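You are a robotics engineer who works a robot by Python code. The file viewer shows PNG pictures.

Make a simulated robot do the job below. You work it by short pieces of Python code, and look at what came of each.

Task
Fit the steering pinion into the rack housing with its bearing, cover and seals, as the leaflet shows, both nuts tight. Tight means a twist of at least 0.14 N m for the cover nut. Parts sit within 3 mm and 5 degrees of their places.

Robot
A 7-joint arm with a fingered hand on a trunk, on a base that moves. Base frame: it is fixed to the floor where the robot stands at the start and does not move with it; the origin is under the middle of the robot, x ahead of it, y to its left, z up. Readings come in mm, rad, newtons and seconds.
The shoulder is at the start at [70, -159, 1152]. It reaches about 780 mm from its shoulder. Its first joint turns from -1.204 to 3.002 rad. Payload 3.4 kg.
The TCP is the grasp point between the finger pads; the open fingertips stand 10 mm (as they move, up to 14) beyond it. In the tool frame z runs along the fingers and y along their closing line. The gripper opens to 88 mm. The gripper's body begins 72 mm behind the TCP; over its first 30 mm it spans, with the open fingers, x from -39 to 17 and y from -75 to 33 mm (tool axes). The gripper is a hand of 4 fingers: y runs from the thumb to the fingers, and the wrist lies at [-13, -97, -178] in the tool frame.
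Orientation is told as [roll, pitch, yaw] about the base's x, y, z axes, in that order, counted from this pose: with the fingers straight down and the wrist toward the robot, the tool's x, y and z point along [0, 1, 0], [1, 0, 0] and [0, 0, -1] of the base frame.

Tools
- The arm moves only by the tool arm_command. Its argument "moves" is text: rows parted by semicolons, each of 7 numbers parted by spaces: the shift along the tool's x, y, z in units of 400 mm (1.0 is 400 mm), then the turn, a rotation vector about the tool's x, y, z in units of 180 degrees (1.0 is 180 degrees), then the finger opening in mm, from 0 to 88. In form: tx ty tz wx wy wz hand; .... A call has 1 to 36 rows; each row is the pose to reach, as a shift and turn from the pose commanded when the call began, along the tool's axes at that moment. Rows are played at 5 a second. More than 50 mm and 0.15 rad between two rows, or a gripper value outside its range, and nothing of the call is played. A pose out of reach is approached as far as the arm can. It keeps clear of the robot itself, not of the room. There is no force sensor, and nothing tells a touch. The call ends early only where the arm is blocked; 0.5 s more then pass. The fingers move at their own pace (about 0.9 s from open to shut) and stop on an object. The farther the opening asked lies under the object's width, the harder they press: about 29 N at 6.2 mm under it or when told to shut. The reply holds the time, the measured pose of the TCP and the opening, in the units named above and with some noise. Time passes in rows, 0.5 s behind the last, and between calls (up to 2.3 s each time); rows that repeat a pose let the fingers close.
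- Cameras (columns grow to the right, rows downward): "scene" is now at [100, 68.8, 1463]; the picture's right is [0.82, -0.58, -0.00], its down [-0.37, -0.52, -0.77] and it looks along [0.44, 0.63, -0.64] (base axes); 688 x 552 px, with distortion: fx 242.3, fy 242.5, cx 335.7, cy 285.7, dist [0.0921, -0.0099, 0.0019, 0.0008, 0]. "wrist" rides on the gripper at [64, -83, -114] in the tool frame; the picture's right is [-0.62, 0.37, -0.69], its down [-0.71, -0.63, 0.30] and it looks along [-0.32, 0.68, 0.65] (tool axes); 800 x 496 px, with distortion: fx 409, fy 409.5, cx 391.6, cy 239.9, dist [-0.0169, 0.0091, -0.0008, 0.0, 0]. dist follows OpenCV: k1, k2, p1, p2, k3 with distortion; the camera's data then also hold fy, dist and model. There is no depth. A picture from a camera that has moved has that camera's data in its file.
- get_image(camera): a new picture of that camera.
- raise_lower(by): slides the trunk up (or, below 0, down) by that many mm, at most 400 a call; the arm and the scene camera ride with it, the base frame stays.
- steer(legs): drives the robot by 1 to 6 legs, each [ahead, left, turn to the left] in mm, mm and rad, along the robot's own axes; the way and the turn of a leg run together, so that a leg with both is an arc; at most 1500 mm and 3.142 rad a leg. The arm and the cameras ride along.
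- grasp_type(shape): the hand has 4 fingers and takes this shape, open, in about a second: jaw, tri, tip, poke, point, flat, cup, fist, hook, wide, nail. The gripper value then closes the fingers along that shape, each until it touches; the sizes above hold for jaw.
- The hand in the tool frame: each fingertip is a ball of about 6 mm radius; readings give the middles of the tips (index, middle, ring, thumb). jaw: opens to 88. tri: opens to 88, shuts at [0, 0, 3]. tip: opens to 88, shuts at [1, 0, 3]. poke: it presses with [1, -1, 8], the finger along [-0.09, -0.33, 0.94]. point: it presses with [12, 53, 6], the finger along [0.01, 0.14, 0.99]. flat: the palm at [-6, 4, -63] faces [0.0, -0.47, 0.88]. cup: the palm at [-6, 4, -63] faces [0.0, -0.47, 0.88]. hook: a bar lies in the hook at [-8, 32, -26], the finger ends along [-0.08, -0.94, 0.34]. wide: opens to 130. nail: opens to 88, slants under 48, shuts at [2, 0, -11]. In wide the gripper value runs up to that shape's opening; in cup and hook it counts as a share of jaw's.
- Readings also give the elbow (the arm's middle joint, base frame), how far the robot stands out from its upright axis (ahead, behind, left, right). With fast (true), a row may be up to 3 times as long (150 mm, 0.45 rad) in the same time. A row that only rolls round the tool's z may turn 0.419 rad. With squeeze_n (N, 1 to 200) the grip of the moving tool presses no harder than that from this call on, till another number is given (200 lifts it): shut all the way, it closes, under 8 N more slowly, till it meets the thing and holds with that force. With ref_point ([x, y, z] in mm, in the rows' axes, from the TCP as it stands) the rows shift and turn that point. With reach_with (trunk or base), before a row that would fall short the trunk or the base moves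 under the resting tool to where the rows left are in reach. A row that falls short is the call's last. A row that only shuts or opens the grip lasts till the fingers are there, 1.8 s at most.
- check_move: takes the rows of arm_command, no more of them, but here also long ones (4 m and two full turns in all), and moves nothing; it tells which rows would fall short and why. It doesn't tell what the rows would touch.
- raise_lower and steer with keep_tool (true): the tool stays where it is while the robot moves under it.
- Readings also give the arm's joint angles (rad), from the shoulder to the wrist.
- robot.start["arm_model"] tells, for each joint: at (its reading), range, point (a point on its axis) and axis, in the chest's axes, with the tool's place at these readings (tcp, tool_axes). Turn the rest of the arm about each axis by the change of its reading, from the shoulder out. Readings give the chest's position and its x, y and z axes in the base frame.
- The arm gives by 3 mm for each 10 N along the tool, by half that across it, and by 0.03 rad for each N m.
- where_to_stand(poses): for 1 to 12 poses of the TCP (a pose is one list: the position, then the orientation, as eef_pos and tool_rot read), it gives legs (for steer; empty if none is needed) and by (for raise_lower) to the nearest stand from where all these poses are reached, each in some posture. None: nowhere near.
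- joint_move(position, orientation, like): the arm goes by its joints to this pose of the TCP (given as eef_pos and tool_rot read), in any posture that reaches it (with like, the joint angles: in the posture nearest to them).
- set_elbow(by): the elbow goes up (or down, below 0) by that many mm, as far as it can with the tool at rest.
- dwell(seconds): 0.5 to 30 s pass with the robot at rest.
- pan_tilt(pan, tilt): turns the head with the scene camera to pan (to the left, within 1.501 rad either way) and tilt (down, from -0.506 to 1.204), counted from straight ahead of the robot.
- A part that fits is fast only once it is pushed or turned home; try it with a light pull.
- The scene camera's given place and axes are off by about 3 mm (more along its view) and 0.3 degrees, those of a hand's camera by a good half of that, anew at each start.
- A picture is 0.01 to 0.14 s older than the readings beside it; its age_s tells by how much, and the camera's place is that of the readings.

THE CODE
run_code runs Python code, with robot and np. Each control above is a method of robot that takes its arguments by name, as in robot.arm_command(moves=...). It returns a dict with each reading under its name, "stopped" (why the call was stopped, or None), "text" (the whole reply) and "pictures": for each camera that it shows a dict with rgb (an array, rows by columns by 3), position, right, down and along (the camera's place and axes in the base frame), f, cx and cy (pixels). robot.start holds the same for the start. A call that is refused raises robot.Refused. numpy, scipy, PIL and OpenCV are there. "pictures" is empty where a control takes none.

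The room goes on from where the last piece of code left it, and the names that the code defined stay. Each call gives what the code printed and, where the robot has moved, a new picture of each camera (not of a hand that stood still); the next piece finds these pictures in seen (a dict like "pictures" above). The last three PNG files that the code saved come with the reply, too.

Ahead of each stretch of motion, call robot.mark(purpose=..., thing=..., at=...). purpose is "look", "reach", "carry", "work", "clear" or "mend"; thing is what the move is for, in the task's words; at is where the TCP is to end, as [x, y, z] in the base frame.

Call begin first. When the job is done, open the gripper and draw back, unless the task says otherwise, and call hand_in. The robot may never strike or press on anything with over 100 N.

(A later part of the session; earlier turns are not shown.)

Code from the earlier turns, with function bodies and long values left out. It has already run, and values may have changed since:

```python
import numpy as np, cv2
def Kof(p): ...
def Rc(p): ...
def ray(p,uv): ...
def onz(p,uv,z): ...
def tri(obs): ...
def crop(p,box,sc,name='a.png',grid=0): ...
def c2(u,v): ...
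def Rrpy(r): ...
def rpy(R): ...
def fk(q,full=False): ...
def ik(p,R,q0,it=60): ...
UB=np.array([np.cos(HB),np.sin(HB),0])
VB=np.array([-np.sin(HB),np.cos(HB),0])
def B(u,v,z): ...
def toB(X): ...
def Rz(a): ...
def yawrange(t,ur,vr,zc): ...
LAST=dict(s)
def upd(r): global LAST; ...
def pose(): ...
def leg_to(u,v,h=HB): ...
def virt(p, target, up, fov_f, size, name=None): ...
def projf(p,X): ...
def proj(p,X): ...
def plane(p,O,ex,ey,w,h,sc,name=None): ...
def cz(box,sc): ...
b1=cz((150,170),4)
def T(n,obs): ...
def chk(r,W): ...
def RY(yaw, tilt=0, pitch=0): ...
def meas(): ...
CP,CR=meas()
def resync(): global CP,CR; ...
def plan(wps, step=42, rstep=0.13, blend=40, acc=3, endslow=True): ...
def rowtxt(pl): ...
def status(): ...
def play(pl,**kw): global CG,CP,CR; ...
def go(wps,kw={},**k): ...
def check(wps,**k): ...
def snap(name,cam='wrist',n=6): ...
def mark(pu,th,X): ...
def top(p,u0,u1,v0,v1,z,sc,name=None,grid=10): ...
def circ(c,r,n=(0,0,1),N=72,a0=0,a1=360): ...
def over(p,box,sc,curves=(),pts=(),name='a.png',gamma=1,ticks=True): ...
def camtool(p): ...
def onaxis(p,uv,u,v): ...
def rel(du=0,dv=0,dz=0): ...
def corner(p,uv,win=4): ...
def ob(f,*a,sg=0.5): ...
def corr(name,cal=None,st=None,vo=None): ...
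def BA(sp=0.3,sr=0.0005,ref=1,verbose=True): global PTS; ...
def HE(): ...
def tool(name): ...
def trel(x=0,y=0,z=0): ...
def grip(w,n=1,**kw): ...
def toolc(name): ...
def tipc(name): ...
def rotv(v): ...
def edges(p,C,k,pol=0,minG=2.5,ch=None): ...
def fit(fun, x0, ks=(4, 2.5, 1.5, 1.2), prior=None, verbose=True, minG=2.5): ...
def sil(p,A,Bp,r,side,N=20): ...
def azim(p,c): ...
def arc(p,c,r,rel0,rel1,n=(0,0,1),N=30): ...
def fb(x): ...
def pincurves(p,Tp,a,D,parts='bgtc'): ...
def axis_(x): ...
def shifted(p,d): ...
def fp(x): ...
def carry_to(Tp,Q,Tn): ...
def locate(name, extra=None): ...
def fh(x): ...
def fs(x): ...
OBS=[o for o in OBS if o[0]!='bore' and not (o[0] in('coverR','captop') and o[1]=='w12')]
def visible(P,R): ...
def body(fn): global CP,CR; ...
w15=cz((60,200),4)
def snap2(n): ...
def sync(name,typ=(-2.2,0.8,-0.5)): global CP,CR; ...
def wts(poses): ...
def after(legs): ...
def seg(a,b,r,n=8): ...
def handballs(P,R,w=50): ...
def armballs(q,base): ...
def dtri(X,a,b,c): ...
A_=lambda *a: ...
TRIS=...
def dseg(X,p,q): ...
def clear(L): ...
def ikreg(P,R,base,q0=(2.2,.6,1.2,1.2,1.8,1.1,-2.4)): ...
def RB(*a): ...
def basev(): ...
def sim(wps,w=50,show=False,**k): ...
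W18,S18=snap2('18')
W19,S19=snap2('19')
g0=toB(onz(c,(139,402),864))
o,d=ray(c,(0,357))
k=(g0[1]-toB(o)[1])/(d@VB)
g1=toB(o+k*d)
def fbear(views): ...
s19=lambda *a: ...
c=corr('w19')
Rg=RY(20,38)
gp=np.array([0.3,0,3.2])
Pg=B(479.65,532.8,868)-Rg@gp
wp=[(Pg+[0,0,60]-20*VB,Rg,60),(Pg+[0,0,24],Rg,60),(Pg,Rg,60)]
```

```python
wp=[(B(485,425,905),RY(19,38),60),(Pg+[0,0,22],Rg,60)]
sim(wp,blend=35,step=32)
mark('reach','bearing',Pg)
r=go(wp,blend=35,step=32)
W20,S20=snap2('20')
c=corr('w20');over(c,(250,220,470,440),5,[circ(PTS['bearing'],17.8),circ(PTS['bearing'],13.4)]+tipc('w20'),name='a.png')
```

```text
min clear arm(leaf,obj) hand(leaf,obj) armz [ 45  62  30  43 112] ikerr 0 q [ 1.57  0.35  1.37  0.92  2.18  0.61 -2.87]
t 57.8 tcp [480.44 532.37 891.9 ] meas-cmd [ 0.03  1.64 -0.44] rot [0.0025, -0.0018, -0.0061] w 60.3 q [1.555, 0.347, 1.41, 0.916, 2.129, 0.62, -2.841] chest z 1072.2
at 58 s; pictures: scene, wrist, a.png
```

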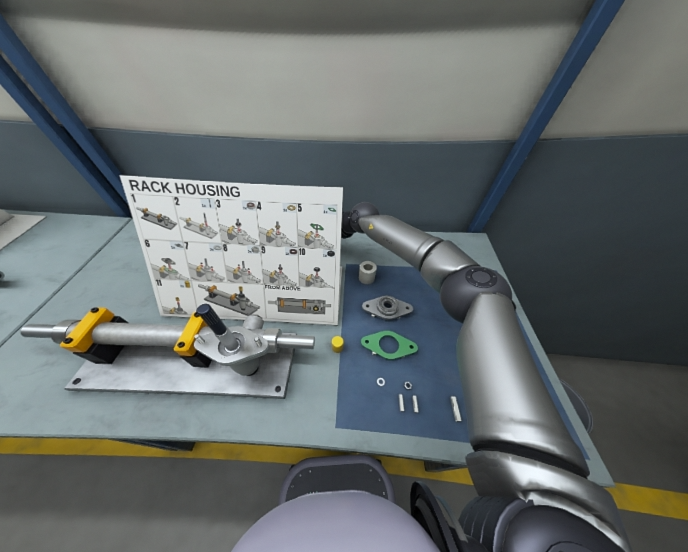

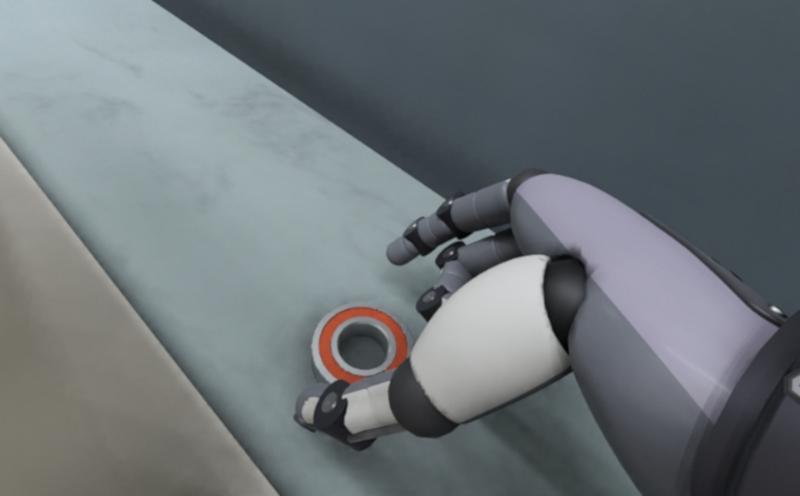

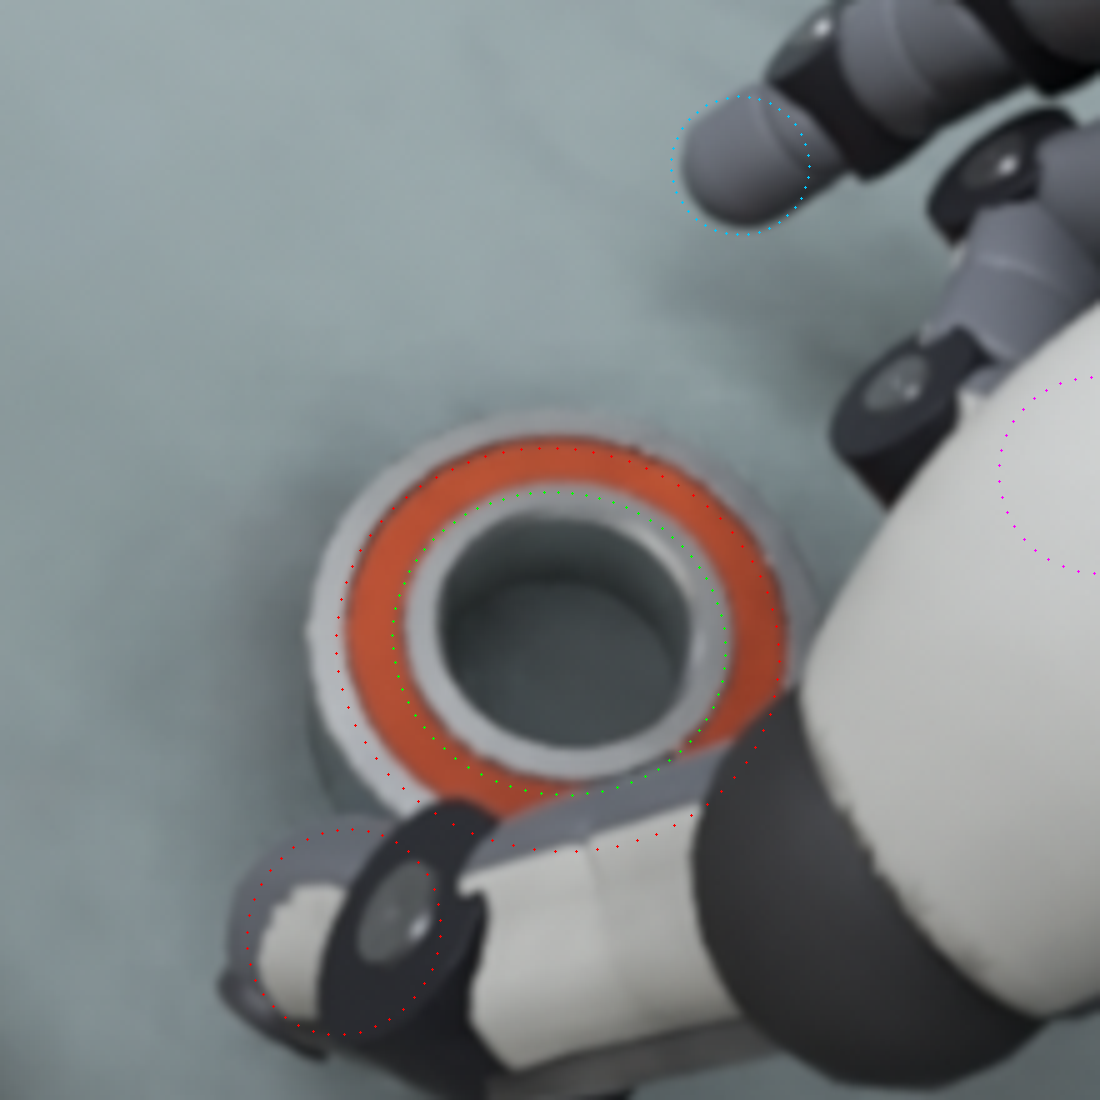

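```python
def intool(name,X):
    P,R=toolc(name);return R.T@(X-P)
c=corr('w20')
def ringsq(c,r0,r1): return lambda x:[(c,arc(c,B(*x[:3]),r0,50,310,N=60),0),(c,arc(c,B(*x[:3]),r1,40,320,N=60),0)]
x=fit(lambda x:ringsq(c,x[2],x[3])(np.r_[x[:2],872]),[480.6,532,17.8,13.4],ks=(3,1.5,1))
Xb=B(x[0],x[1],872);P,R=toolc('w20');print(toB(P),toB(meas()[0]))
d=(Xb+[0,0,-4])-(P+R@gp);print(d@UB,d@VB,d[2])
mark('reach','bearing',CP+d)
r=go([(CP+d,None,56)],step=10);print(r['fingertips'])
r=grip(0,1);print(r['fingertips'])
W21,S21=snap2('21')
c=corr('w21');over(c,(250,200,470,420),5,tipc('w21'),name='a.png')
```

```text
fit [480.995, 533.125, 18.004, 13.244] n [(51, 60), (60, 60)] med 0.11 sd [0.03, 0.03, 0.04, 0.03]
[482.51 534.04 891.82] [480.44 532.37 891.9 ]
-0.7805470231281059 -2.9973410724779215 -21.486958501284107
t 59.3 tcp [480.28 529.65 870.3 ] meas-cmd [ 0.65  1.93 -0.55] rot [0.0038, -0.0033, -0.0061] w 55.3 q [1.508, 0.347, 1.422, 0.904, 2.128, 0.599, -2.878] chest z 1072.2
[[0.7, 32.5, 3.2], [-7.2, -2.4, -38.8], [-21.0, -5.6, -45.3], [-0.3, -35.2, 3.0]]
t 61.1 tcp [480.22 528.93 870.4 ] meas-cmd [ 0.6   1.2  -0.45] rot [0.0025, -0.0018, -0.0061] w 30.0 q [1.508, 0.349, 1.422, 0.904, 2.128, 0.599, -2.88] chest z 1072.2
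[[1.4, 22.3, 3.1], [-7.4, -2.5, -46.1], [-21.4, -6.7, -50.6], [-0.6, -23.8, 3.3]]
at 61 s; pictures: scene, wrist, a.png
```

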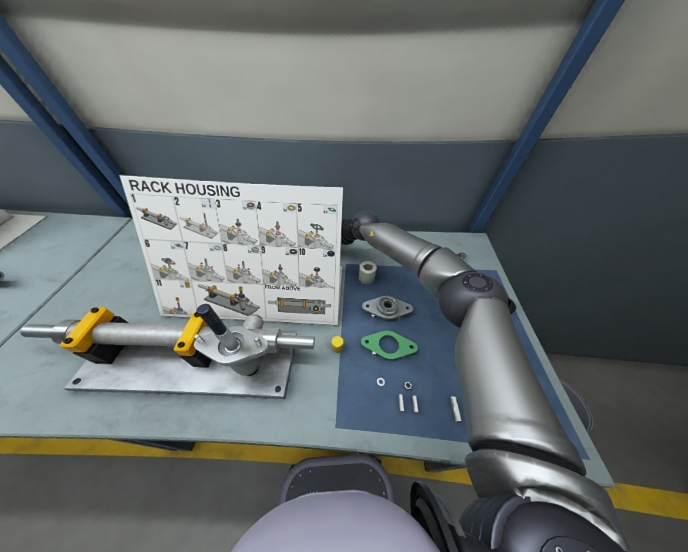

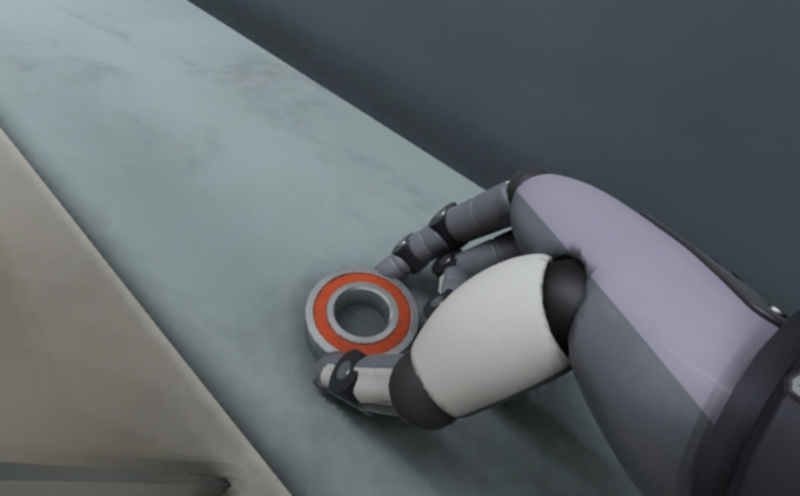

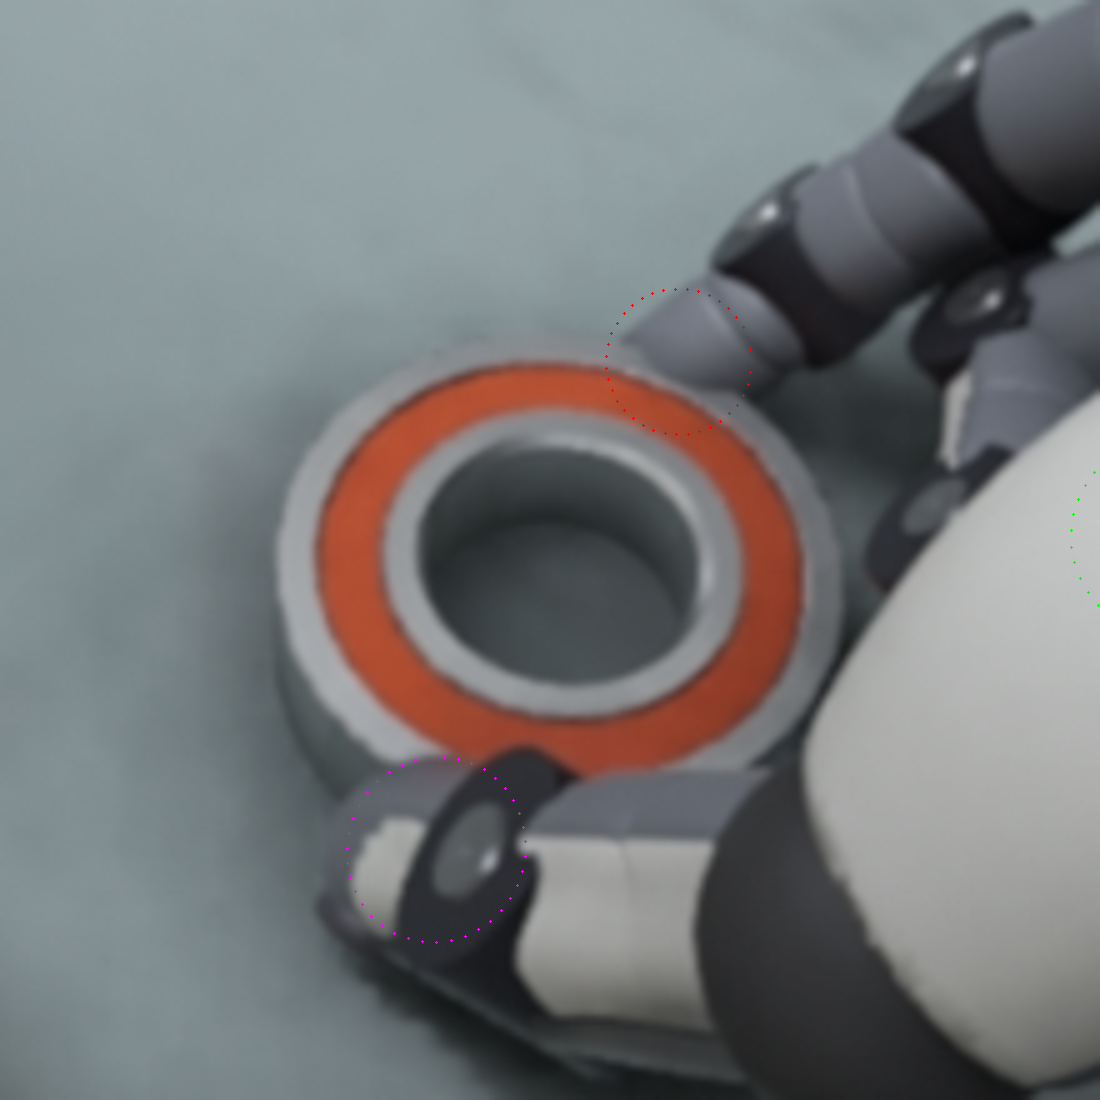

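```python
def nrm(a,b): n=np.array([0,0,1.])+a/100*UB+b/100*VB;return n/np.linalg.norm(n)
def fitring(name,X0,rs,tilt0=(0,0),ks=(4,2,1.2,1),tp=0.1,c=None):
    c=corr(name) if c is None else c
    f=lambda x:[(c,arc(c,B(*x[:3]),r_,a0,a1,nrm(x[3],x[4]),N=60),0) for r_,a0,a1 in rs]
    x=fit(f,[*toB(X0),*tilt0],ks=ks,prior=lambda y:(y[3:5]-tilt0)*tp);return B(*x[:3]),nrm(x[3],x[4]),[k[1] for k in f(x)]
BR=[(18.0,40,320),(13.24,0,360)]
X,n,cv_=fitring('w21',onz(corr('w21'),(250+562/5,200+565/5),872),BR)
P,R=toolc('w21');print('in tool',R.T@(X-P),R.T@n)
for t in LAST['fingertips']: print(toB(P+R@t)-toB(X))
BT=(R.T@(X-P),R.T@n)
```

```text
fit [478.944, 531.608, 874.293, 0.72, -0.348] n [(60, 60), (60, 60)] med 0.13 sd [0.12, 0.09, 0.23, 0.54, 0.48]
in tool [ 3.66 -1.7  -0.09] [ 0.61  0.01 -0.79]
[22.53  8.29 -3.84]
[ 11.7  -35.24  29.33]
[ 12.42 -49.64  24.21]
[-20.37  -8.64  -5.37]
at 61 s; pictures: none, as the robot has not moved
```

```python
HU,HV=118.2,609.3
def hold(Xw,R,t): return Xw-R@t
Rh=RY(-45,38)
Pt=hold(B(HU,HV,1100+12+16),Rh,BT[0])
wp=[(rel(dz=25),None,0),(B(485,420,910),RY(19,38),0),(B(400,330,1020),RY(5,38),0),(B(230,420,1135),RY(-20,38),0),(Pt,Rh,0)]
sim(wp,blend=[10,40,60,80],show=True);check(wp,blend=[10,40,60,80])
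check(wp+[(Pt-[0,0,120],Rh,0)])
```

```text
[479.62 527.73 884.08] (50, 54, 33, 51, 103, 0) [ 1.54  0.36  1.4   0.93  2.15  0.61 -2.87]
[480.51 510.01 898.18] (59, 67, 30, 54, 118, 0) [ 1.57  0.42  1.4   0.97  2.15  0.63 -2.86]
[482.47 470.71 903.34] (89, 78, 34, 51, 123, 0) [ 1.55  0.52  1.46  1.02  2.13  0.68 -2.9 ]
[481.3  432.21 911.79] (117, 99, 54, 40, 131, 0) [ 1.54  0.62  1.53  1.07  2.1   0.74 -2.92]
[467.59 401.84 932.48] (132, 127, 66, 42, 152, 0) [ 1.71  0.74  1.31  1.24  2.21  0.65 -2.87]
[447.32 380.1  958.76] (143, 157, 74, 52, 154, 0) [ 1.92  0.84  1.1   1.42  2.25  0.58 -2.76]
[426.84 358.7  985.16] (161, 176, 94, 64, 154, 0) [ 2.11  0.93  0.96  1.57  2.2   0.56 -2.63]
[ 401.85  345.11 1012.49] (178, 197, 105, 88, 154, 0) [ 2.3   1.    0.84  1.72  2.09  0.56 -2.44]
[ 372.03  346.75 1038.17] (188, 219, 85, 114, 154, 0) [ 2.53  1.03  0.71  1.88  1.93  0.57 -2.14]
[ 341.72  360.85 1059.42] (195, 240, 64, 140, 154, 0) [ 2.71  1.01  0.62  2.03  1.78  0.6  -1.84]
[ 311.62  376.79 1079.78] (209, 266, 58, 168, 154, 0) [ 2.83  0.98  0.63  2.15  1.67  0.68 -1.56]
[ 281.54  392.99 1099.95] (231, 281, 73, 189, 154, 0) [ 2.87  0.97  0.74  2.24  1.62  0.82 -1.35]
[ 252.04  413.59 1116.53] (254, 259, 98, 202, 154, 0) [ 2.89  0.92  0.87  2.3   1.62  0.95 -1.14]
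[ 224.45  439.88 1127.3 ] (277, 234, 125, 168, 154, 0) [ 2.89  0.8   1.    2.32  1.66  1.05 -0.93]
[ 200.03  470.75 1131.69] (299, 207, 148, 133, 154, 0) [ 2.9   0.65  1.12  2.31  1.72  1.13 -0.73]
[ 178.97  504.34 1130.77] (319, 182, 166, 97, 154, 0) [ 2.9   0.47  1.21  2.25  1.79  1.2  -0.57]
[ 158.44  538.26 1129.07] (339, 165, 183, 64, 154, 0) [ 2.9   0.3   1.29  2.16  1.86  1.27 -0.43]
[ 137.92  572.18 1127.37] (359, 158, 200, 30, 154, 0) [ 2.9   0.13  1.36  2.04  1.94  1.35 -0.33]
[ 124.24  594.79 1126.24] (365, 160, 211, 14, 154, 0) [ 2.9   0.02  1.4   1.95  1.99  1.41 -0.28]
[ 117.4   606.1  1125.67] (365, 163, 217, 12, 154, 0) [ 2.9  -0.04  1.42  1.89  2.01  1.45 -0.26]
min clear arm(leaf,obj) hand(leaf,obj) armz [ 50  54  30  12 103] ikerr 0 q [ 2.9  -0.04  1.42  1.89  2.01  1.45 -0.26]
20 rows: every row is in reach
fingertips at the last pose, as now bent (base frame): [[431.0, 665.0, 1123.0], [393.0, 642.0, 1157.0], [385.0, 631.0, 1152.0], [389.0, 684.0, 1123.0]]
22 rows: every row is in reach
fingertips at the last pose, as now bent (base frame): [[431.0, 666.0, 1003.0], [393.0, 643.0, 1037.0], [385.0, 631.0, 1032.0], [389.0, 684.0, 1003.0]]
at 61 s; pictures: scene, wrist
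```

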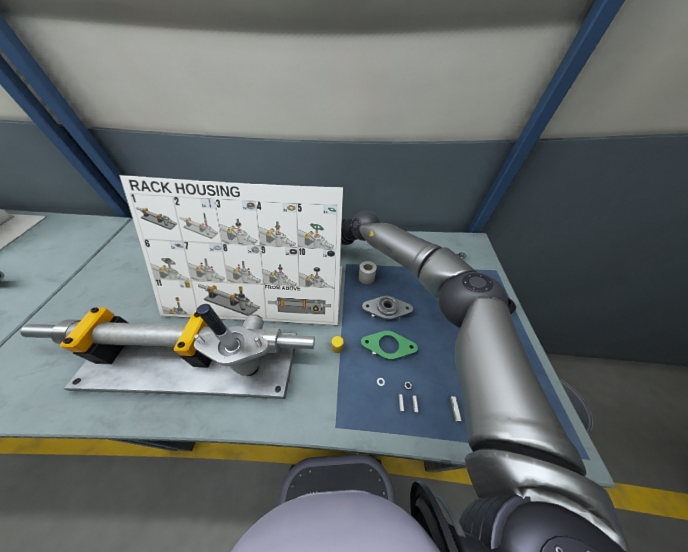

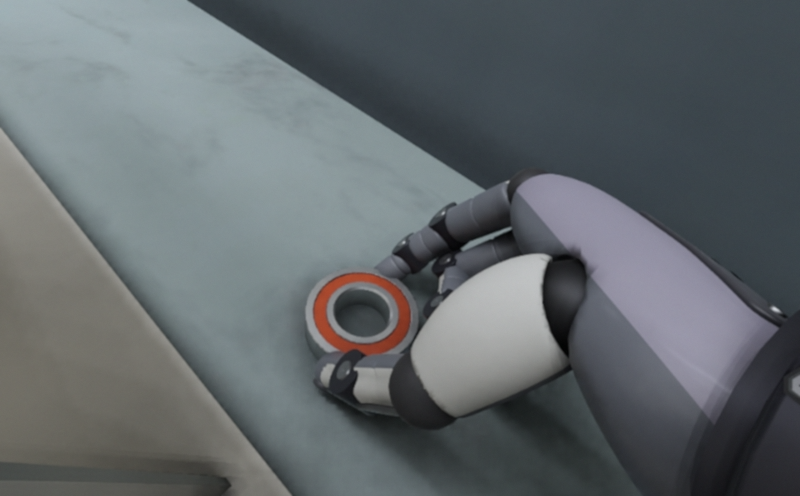

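```python
Pt0=Pt+8*UB-32*VB+[0,0,2]
wp[-1]=(Pt0,Rh,0)
mark('carry','bearing',Pt0)
r=go(wp,blend=[10,40,60,80],step=[15,36,40,40,40]);print(r['fingertips'])
W22,S22=snap2('22')
over(W22,(150,180,480,496),4,[],name='a.png',gamma=0.8)
```

```text
t 66.7 tcp [ 125.82  574.56 1126.2 ] meas-cmd [ 0.42  0.46 -1.47] rot [0.0017, -0.003, 0.0024] w 29.8 q [2.683, 0.098, 1.548, 2.005, 1.834, 1.635, -0.195] chest z 1071.9
[[0.0, 22.0, 2.9], [-7.5, -1.4, -49.0], [-20.7, -2.7, -55.1], [-0.7, -24.4, 1.7]]
at 67 s; pictures: scene, wrist, a.png
```

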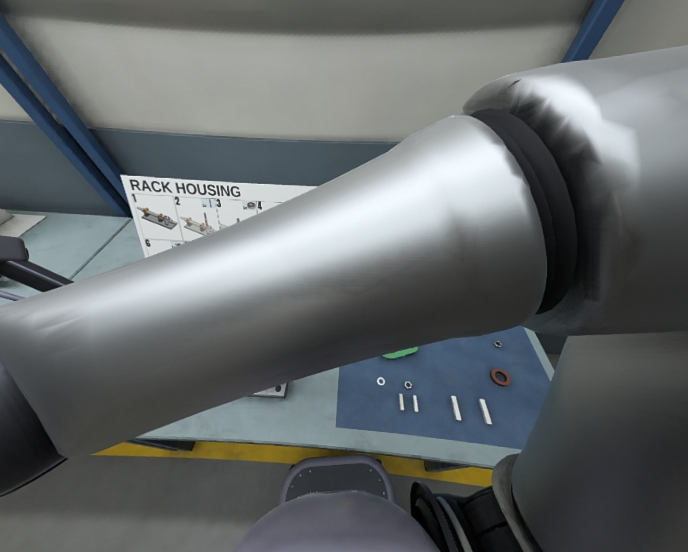

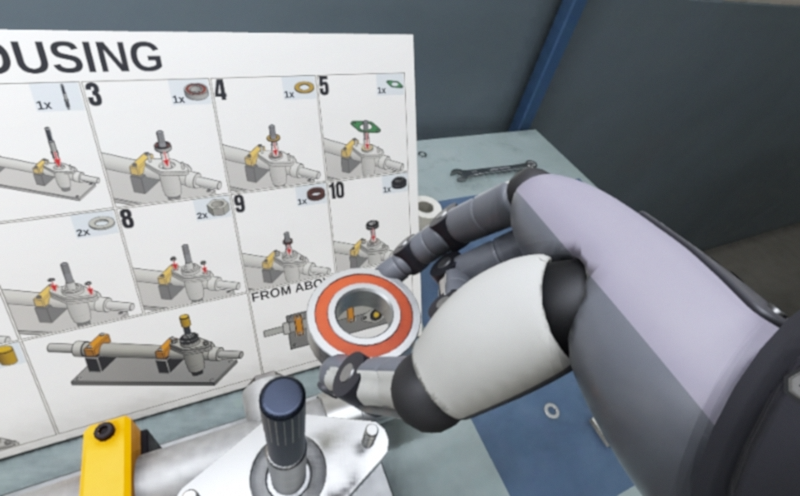

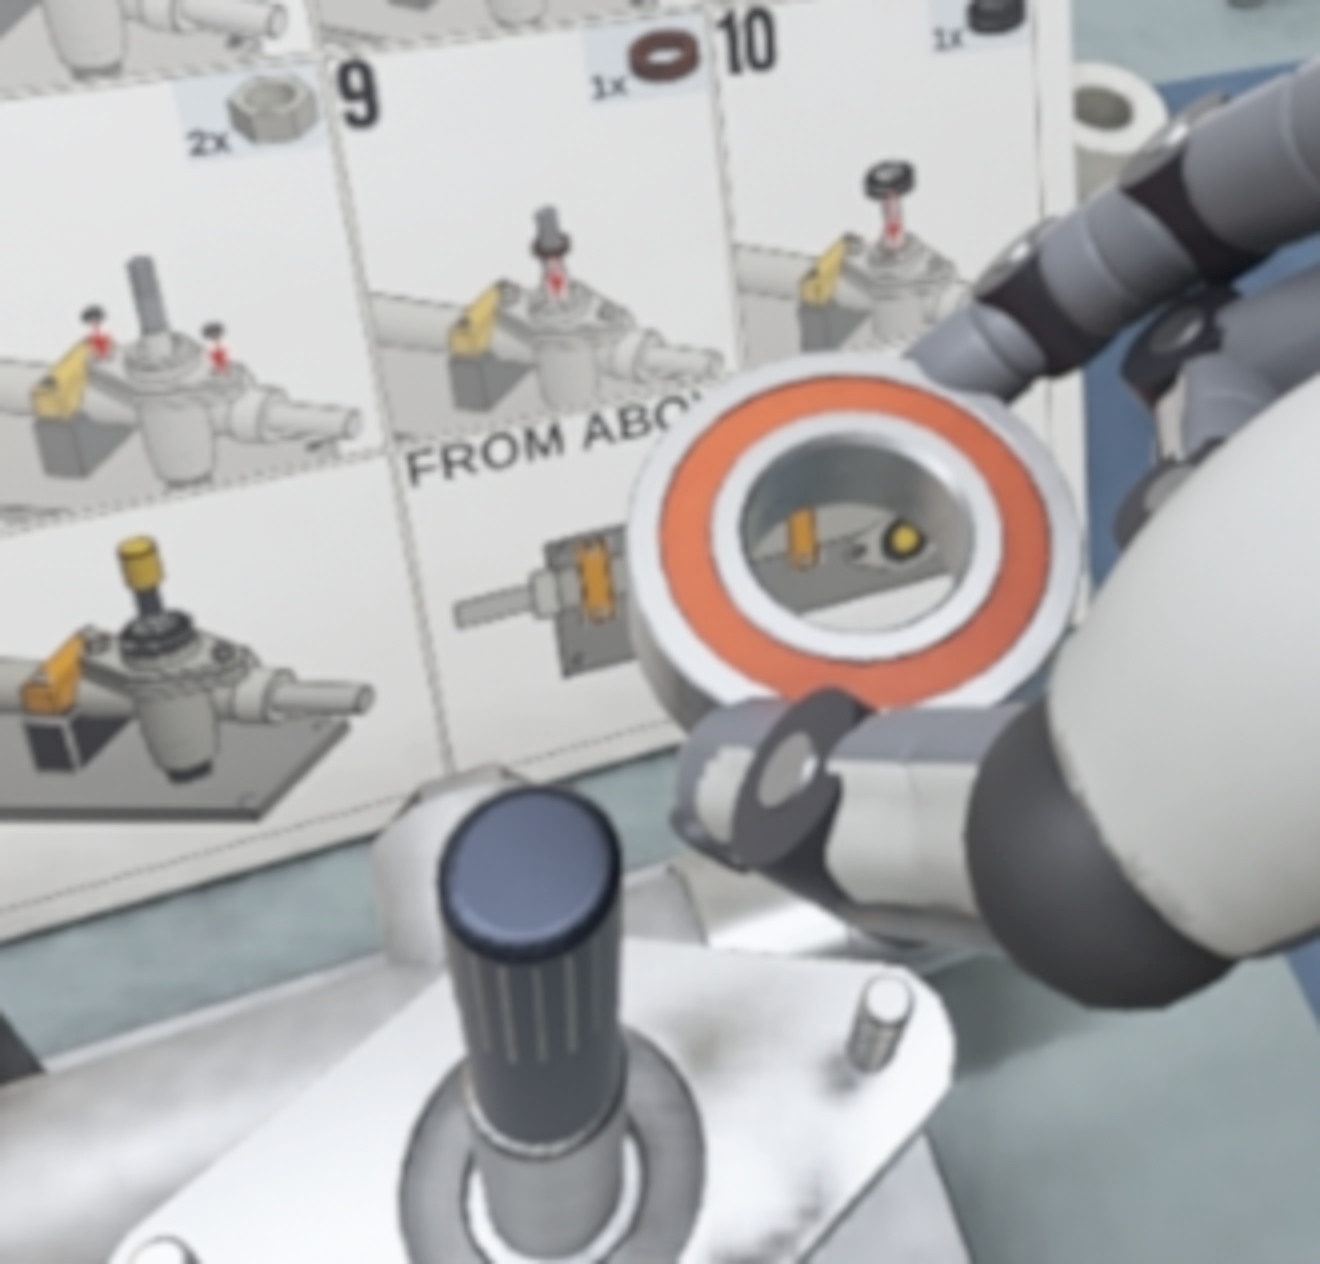

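```python
w22=cz((150,180),4)
ob('studR','w22',w22(886,997),sg=0.4);ob('clampB','w22',(105,430.5),sg=0.7);ob('leaftr','w22',corner(W22,(412,34)),sg=0.6);ob('washer2','w22',(422.5,154),sg=0.7);ob('benchbr','w22',corner(W22,(535,130)),sg=0.7)
ob('washer1','w22',(552,410.3),'s2',b1(1062,657),'s0',c2(763,790),sg=0.5)
ob('ptop','w22',w22(532,860),'w15',w15(1047,467),sg=0.5)
BA(sp=0.7,sr=0.001)
def pin2(p,Tp,a):
    P=lambda s_:Tp-a*s_
    return [(p,sil(p,P(5),P(52),8.74,sd),0) for sd in(1,-1)]+[(p,arc(p,P(0.6),7.84,130,230,a),0),(p,arc(p,P(62.6),8.74,-60,60,a),0)]
c15=corr('w15');c22=corr('w22')
f=lambda x:pin2(c15,B(*x[:3]),nrm(*x[3:5]))+pin2(c22,B(*x[:3]),nrm(*x[3:5]))
x=fit(f,[*toB(PTS['ptop']),0,0],ks=(3,2,1.2))
PTOP=B(*x[:3])
X,n,cv_=fitring('w22',onz(c22,w22(855,537),1130),BR)
P,R=toolc('w22');print('in tool',R.T@(X-P),R.T@n,'bearing',toB(X),'top',toB(PTOP),toB(P)-toB(CP))
over(c22,(240,250,440,496),5,cv_+[k[1] for k in f(x) if k[0] is c22],name='a.png',gamma=0.8)
```

```text
cost 43.65575931576006 412
{'w': [-0.0812, -0.0261, 1.3071, -0.0009, -0.0008, 0.0002], 's': [1.7485, -6.8199, -4.5272, 0.001, -0.0012, 0.0062]} [0.7556, 0.7787, 1.1193, 0.0012, 0.0012, 0.0013] {0: [0.108, -0.4515, -0.0009], 2: [-0.8748, -1.1013, 0.0001], 3: [-0.2061, -0.1454, -0.0]}
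bearing [480.21 532.24 872.68] | benchbr [591.98  -1.23 861.92] | captop [178.63 434.54 893.91] | clampB [187.8  708.64 963.19] | clampF [125.34 708.76 964.66] | coverL [285.16 367.78 876.8 ] | coverR [284.51 272.17 877.74] | gasketL [193.32 369.74 870.81] | leafbl [235.74 855.91 866.25] | leafbr [232.57 437.55 866.85] | leaftr [ 383.18  436.39 1126.78] | matbl [437.06 426.3  862.34] | matbr [434.67  17.17 862.3 ] | matfl [ 28.17 429.84 862.27] | matfr [ 25.87  20.05 862.24] | nut2 [212.31  90.01 866.79] | pintop [ 388.57  366.36 1047.95] | platescrew [ 82.44 544.21 876.14] | ptop [ 120.24  608.97 1094.7 ] | seal [140.69 111.51 868.79] | shim [402.3  194.98 863.01] | standcorner [424.16 435.71 865.13] | studL [ 119.35  657.12 1012.44] | studR [ 118.46  561.3  1013.18] | washer1 [111.99 343.55 864.45] | washer2 [552.   280.38 862.79] | 
[('leafbr', 'w11', [-2.0, -0.5])]
fit [118.417, 609.461, 1099.079, -1.405, 0.348] n [(20, 20), (20, 20), (30, 30), (29, 30), (19, 20), (20, 20), (28, 30), (22, 30)] med 0.28 sd [0.14, 0.06, 0.21, 0.16, 0.17]
fit [126.506, 576.898, 1129.644, 1.129, 3.165] n [(56, 60), (60, 60)] med 0.12 sd [0.12, 0.07, 0.21, 0.47, 0.55]
in tool [ 2.77 -1.05 -0.97] [ 0.64 -0.01 -0.77] bearing [ 126.51  576.9  1129.64] top [ 118.42  609.46 1099.08] [ 0.75  0.94 -0.5 ]
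at 67 s; pictures: a.png
```

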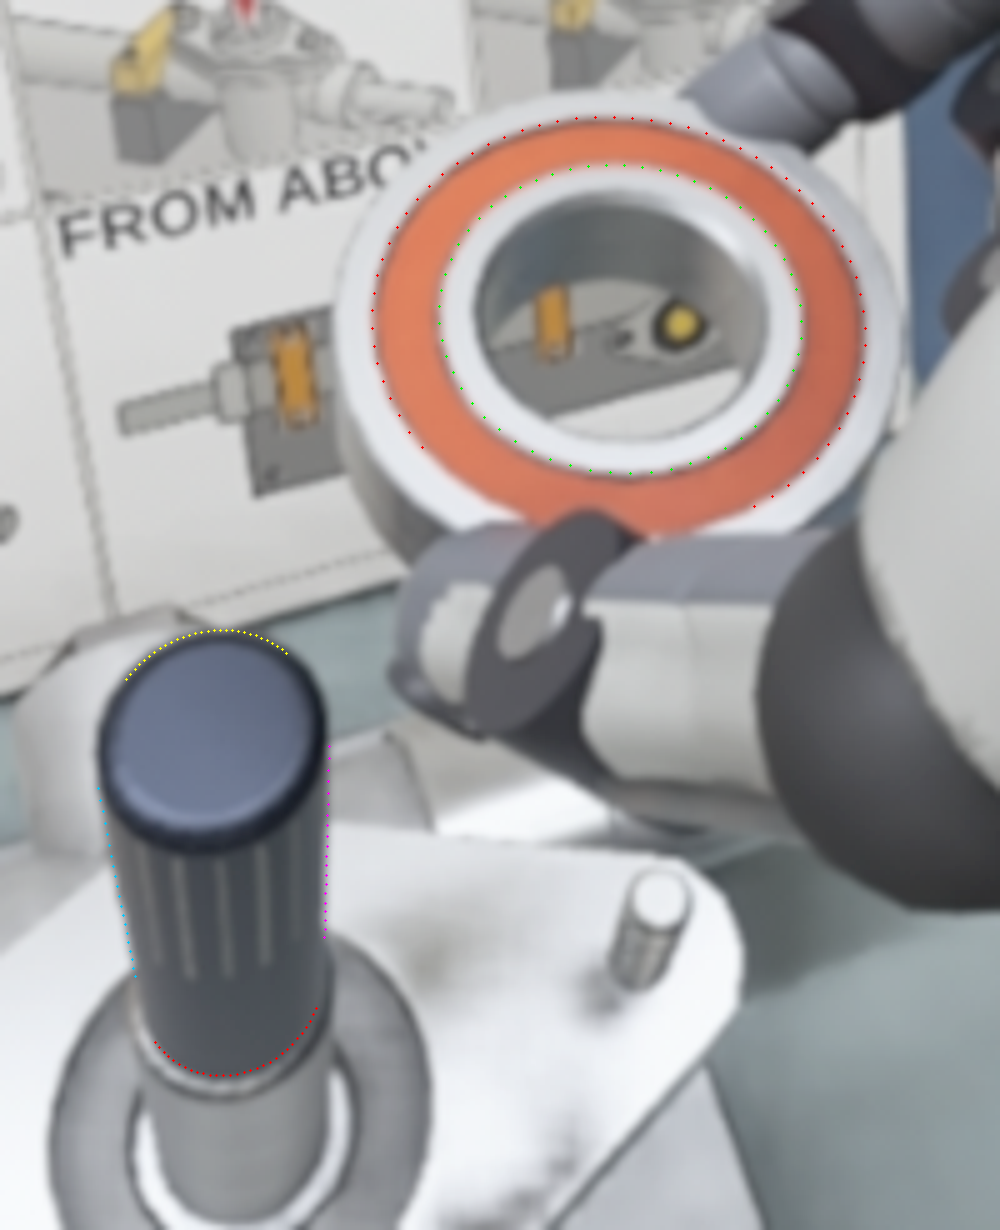

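```python
AXU,AXV=118.8,609.3
Q=rotv(np.cross(n,[0,0,1]))
p1,R1=carry_to(X,Q,B(AXU,AXV,1125));p2=p1+[0,0,-11]
mark('carry','bearing',p2)
r=go([(p1,R1,0),(p2,R1,0)],step=14,blend=6,acc=2)
W23,S23=snap2('23')
over(W23,(240,250,440,496),5,[],name='a.png',gamma=0.8)
```

```text
t 68.2 tcp [ 118.65  607.97 1112.  ] meas-cmd [0.93 1.4  0.07] rot [0.0024, 0.0018, 0.0002] w 28.4 q [2.677, -0.023, 1.543, 1.936, 1.819, 1.602, -0.119] chest z 1071.9
at 68 s; pictures: scene, wrist, a.png
```

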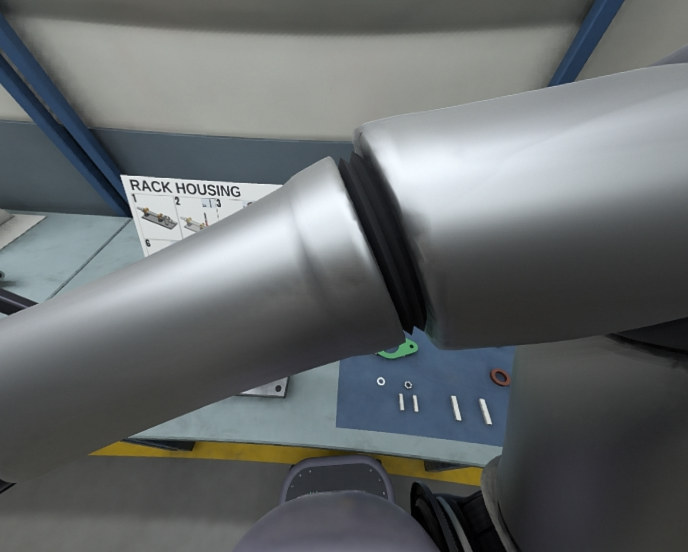

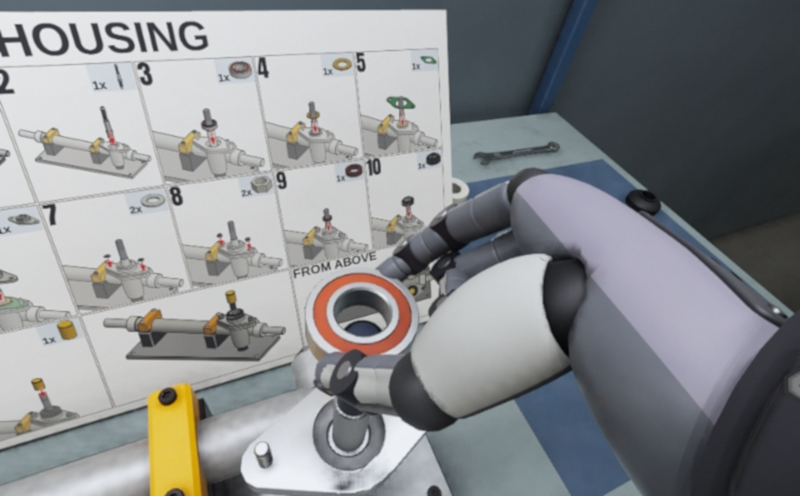

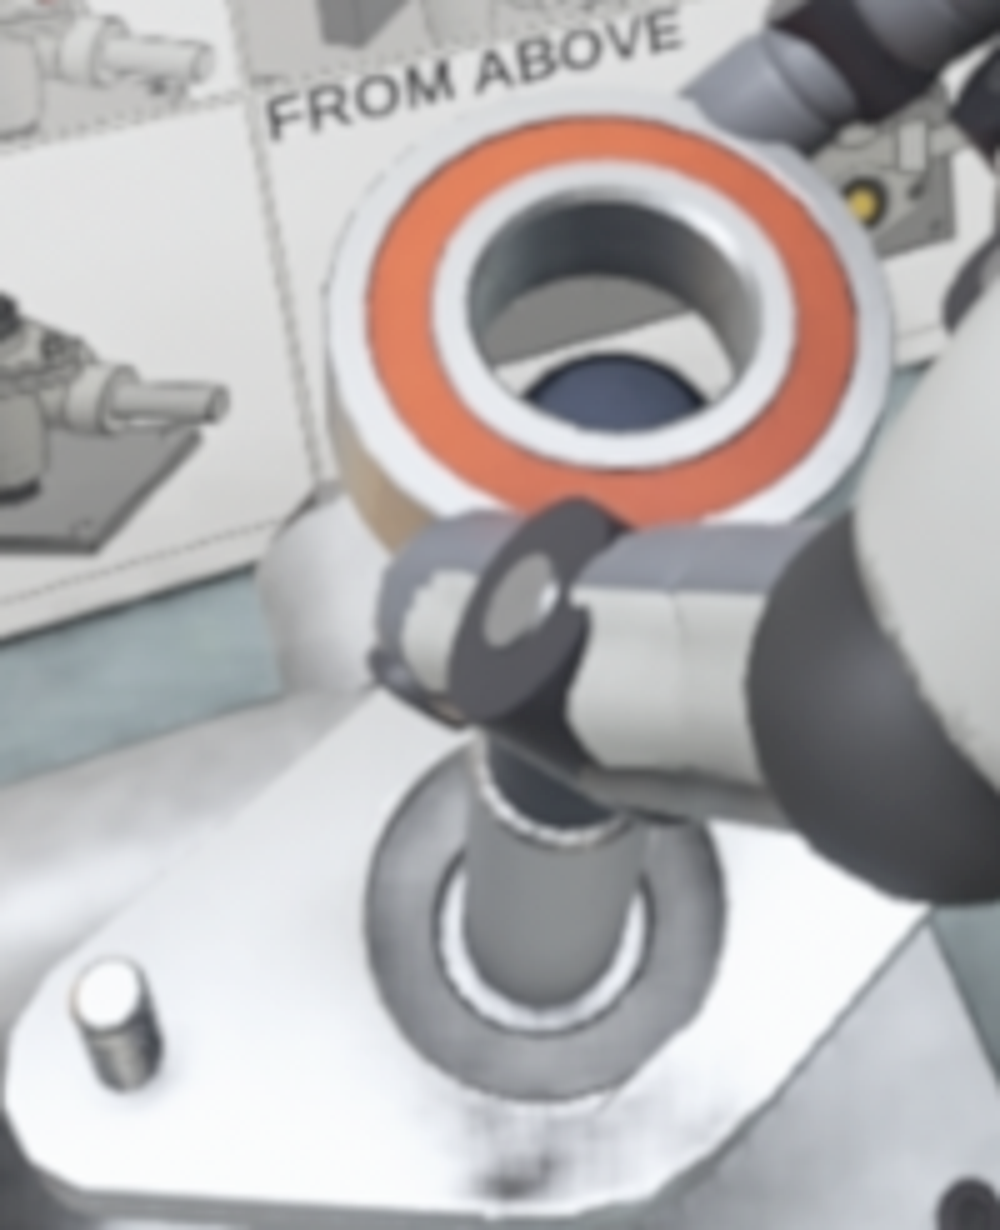

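```python
w23=cz((240,250),5)
ob('studL','w23',w23(109,996),sg=0.4);ob('clampB','w23',(167.5,396),sg=0.7);ob('leaftr','w23',corner(W23,(446,10)),sg=0.6);ob('benchbr','w23',corner(W23,(554,112)),sg=0.7)
OBS=[o for o in OBS if o[0]!='ptop']
def addbore(names):
    for nm in names:
        c=corr(nm);x=fit(lambda x:[(c,arc(c,B(x[0],x[1],989.3),x[2],-105,105,N=50),0)],[AXU,AXV,21.4],ks=(3,1.5,1),prior=lambda y:(y[2]-21.44)*3)
        ob('recess',nm,proj(c,B(x[0],x[1],989.3))[0],sg=0.4)
addbore(['w11','w12','w13','w14','w15','w23'])
BA(sp=0.7,sr=0.001)
c=corr('w23')
X,n,cv_=fitring('w23',onz(c,w23(613,315),1114),BR)
AXU,AXV=toB((PTS['studL']+PTS['studR'])/2)[:2]
xt=fit(lambda x:[(c,arc(c,B(x[0],x[1],1098.6)-[0,0,.6],7.84,140,220),0)],[AXU,AXV],ks=(4,2,1))
print('bearing',toB(X),toB(X-n*12),'axis',AXU,AXV)
over(c,(240,250,440,496),5,cv_+[circ(B(AXU,AXV,1098),7.84),circ(B(AXU,AXV,1036),8.74),circ(X-n*12,10.3,n)],name='a.png',gamma=0.8)
```

```text
fit [119.037, 608.726, 21.406] n [(46, 50)] med 0.1 sd [0.1, 0.07, 0.06]
fit [119.239, 609.219, 21.29] n [(48, 50)] med 0.14 sd [0.1, 0.06, 0.07]
fit [119.202, 609.072, 21.182] n [(48, 50)] med 0.23 sd [0.11, 0.05, 0.06]
fit [119.17, 609.17, 21.118] n [(48, 50)] med 0.21 sd [0.11, 0.06, 0.07]
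fit [118.995, 608.941, 21.288] n [(48, 50)] med 0.11 sd [0.09, 0.05, 0.06]
fit [117.303, 608.172, 21.367] n [(46, 50)] med 0.11 sd [0.09, 0.06, 0.06]
cost 46.70967771373934 434
{'w': [-0.5036, 0.0231, 1.2713, -0.0011, -0.0011, 0.0], 's': [1.646, -6.3414, -4.4672, 0.0011, -0.0014, 0.0062]} [0.7216, 0.7506, 1.1051, 0.0011, 0.0012, 0.0012] {0: [0.0928, -0.5003, -0.0009], 2: [-0.6953, -0.9452, -0.0], 3: [-0.0907, 0.3277, -0.0006]}
bearing [479.95 532.39 872.45] | benchbr [591.7   -1.02 861.6 ] | captop [178.35 434.71 893.43] | clampB [187.6  708.9  962.67] | clampF [125.04 709.   964.23] | coverL [284.86 367.95 876.41] | coverR [284.21 272.37 877.36] | gasketL [193.04 369.88 870.34] | leafbl [235.5  856.27 865.64] | leafbr [232.24 437.72 866.51] | leaftr [ 382.99  436.56 1126.41] | matbl [436.79 426.48 861.99] | matbr [434.35  17.4  861.93] | matfl [ 27.85 430.01 861.91] | matfr [ 25.59  20.23 861.88] | nut2 [212.03  90.21 866.43] | pintop [ 388.32  366.55 1047.65] | platescrew [ 82.13 544.44 875.67] | recess [118.62 609.32 989.46] | seal [140.41 111.72 868.44] | shim [401.99 195.19 862.65] | standcorner [423.88 435.9  864.78] | studL [ 119.02  657.33 1012.11] | studR [ 118.21  561.45 1012.76] | washer1 [111.63 343.71 864.14] | washer2 [551.74 280.5  862.42] | 
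[('leafbr', 'w11', [-2.0, -0.5])]
fit [119.85, 610.482, 1115.498, 1.153, -2.391] n [(54, 60), (58, 60)] med 0.11 sd [0.12, 0.06, 0.21, 0.47, 0.54]
fit [118.518, 609.357] n [(30, 30)] med 0.12 sd [0.06, 0.09]
bearing [ 119.85  610.48 1115.5 ] [ 119.71  610.77 1103.5 ] axis 118.61658957429806 609.3911394181412
at 68 s; pictures: a.png
```

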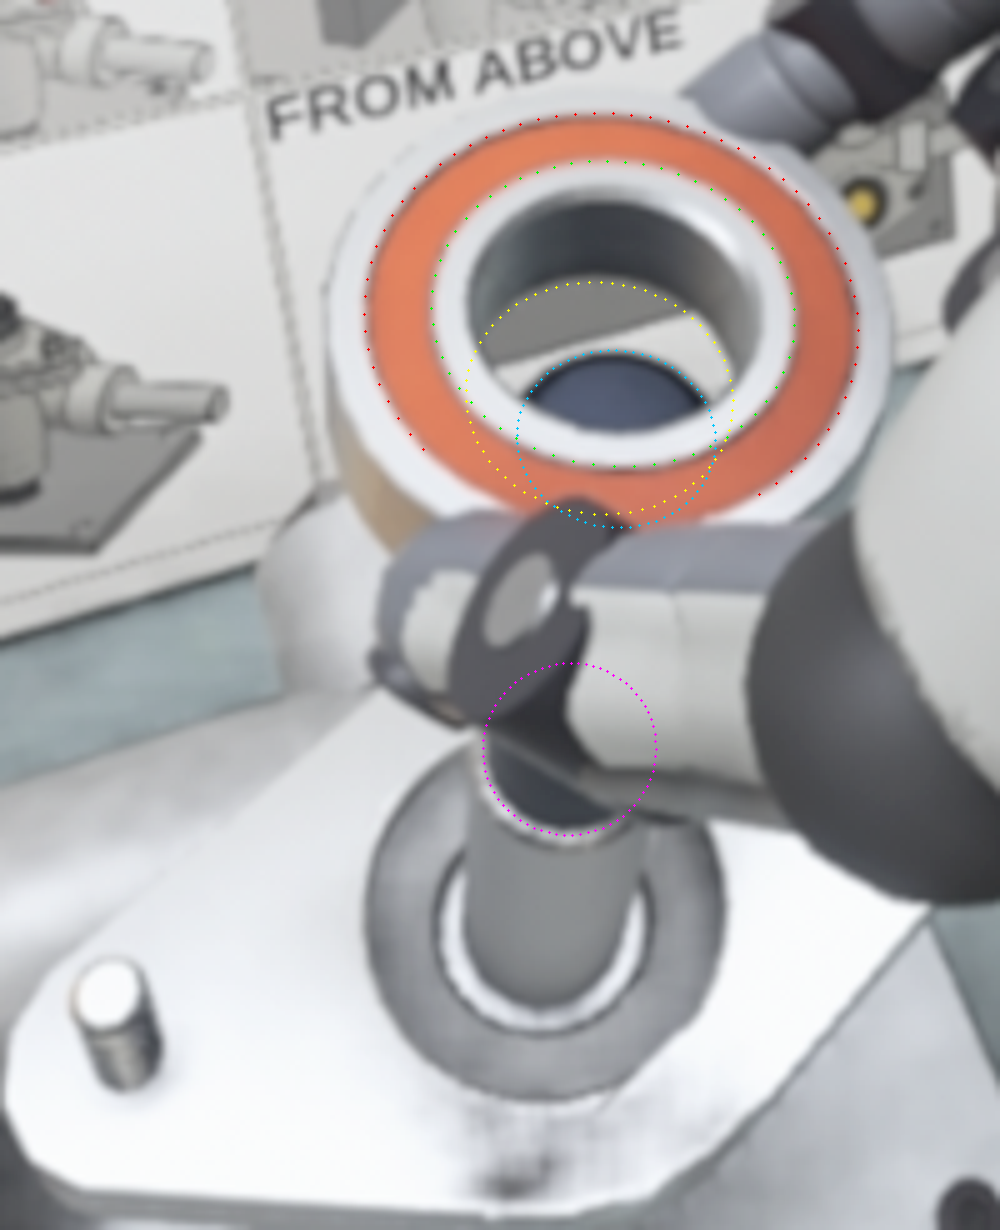

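```python
AXU,AXV=118.6,609.35
Q=rotv(np.cross(n,[0,0,1])*0.6)
p1,R1=carry_to(X,Q,B(AXU,AXV,1113));p2=p1+[0,0,-61]
mark('carry','bearing',p2)
r=play([(p1,R1,0)]+[(p1+[0,0,-z],R1,0) for z in (3,7,13,22,33,44,53,58,61)]);print(r['fingertips'])
W24,S24=snap2('24')
over(W24,(220,130,480,496),3.5,[],name='a.png',gamma=0.8)
```

```text
t 70.6 tcp [ 116.95  607.43 1047.7 ] meas-cmd [ 0.46  2.05 -0.77] rot [0.0021, 0.003, -0.0008] w 28.4 q [2.635, -0.112, 1.471, 2.046, 1.754, 1.524, 0.056] chest z 1071.9
[[0.0, 22.0, 2.9], [-7.5, -1.4, -49.0], [-20.7, -2.7, -55.1], [0.4, -25.0, 2.2]]
at 71 s; pictures: scene, wrist, a.png
```

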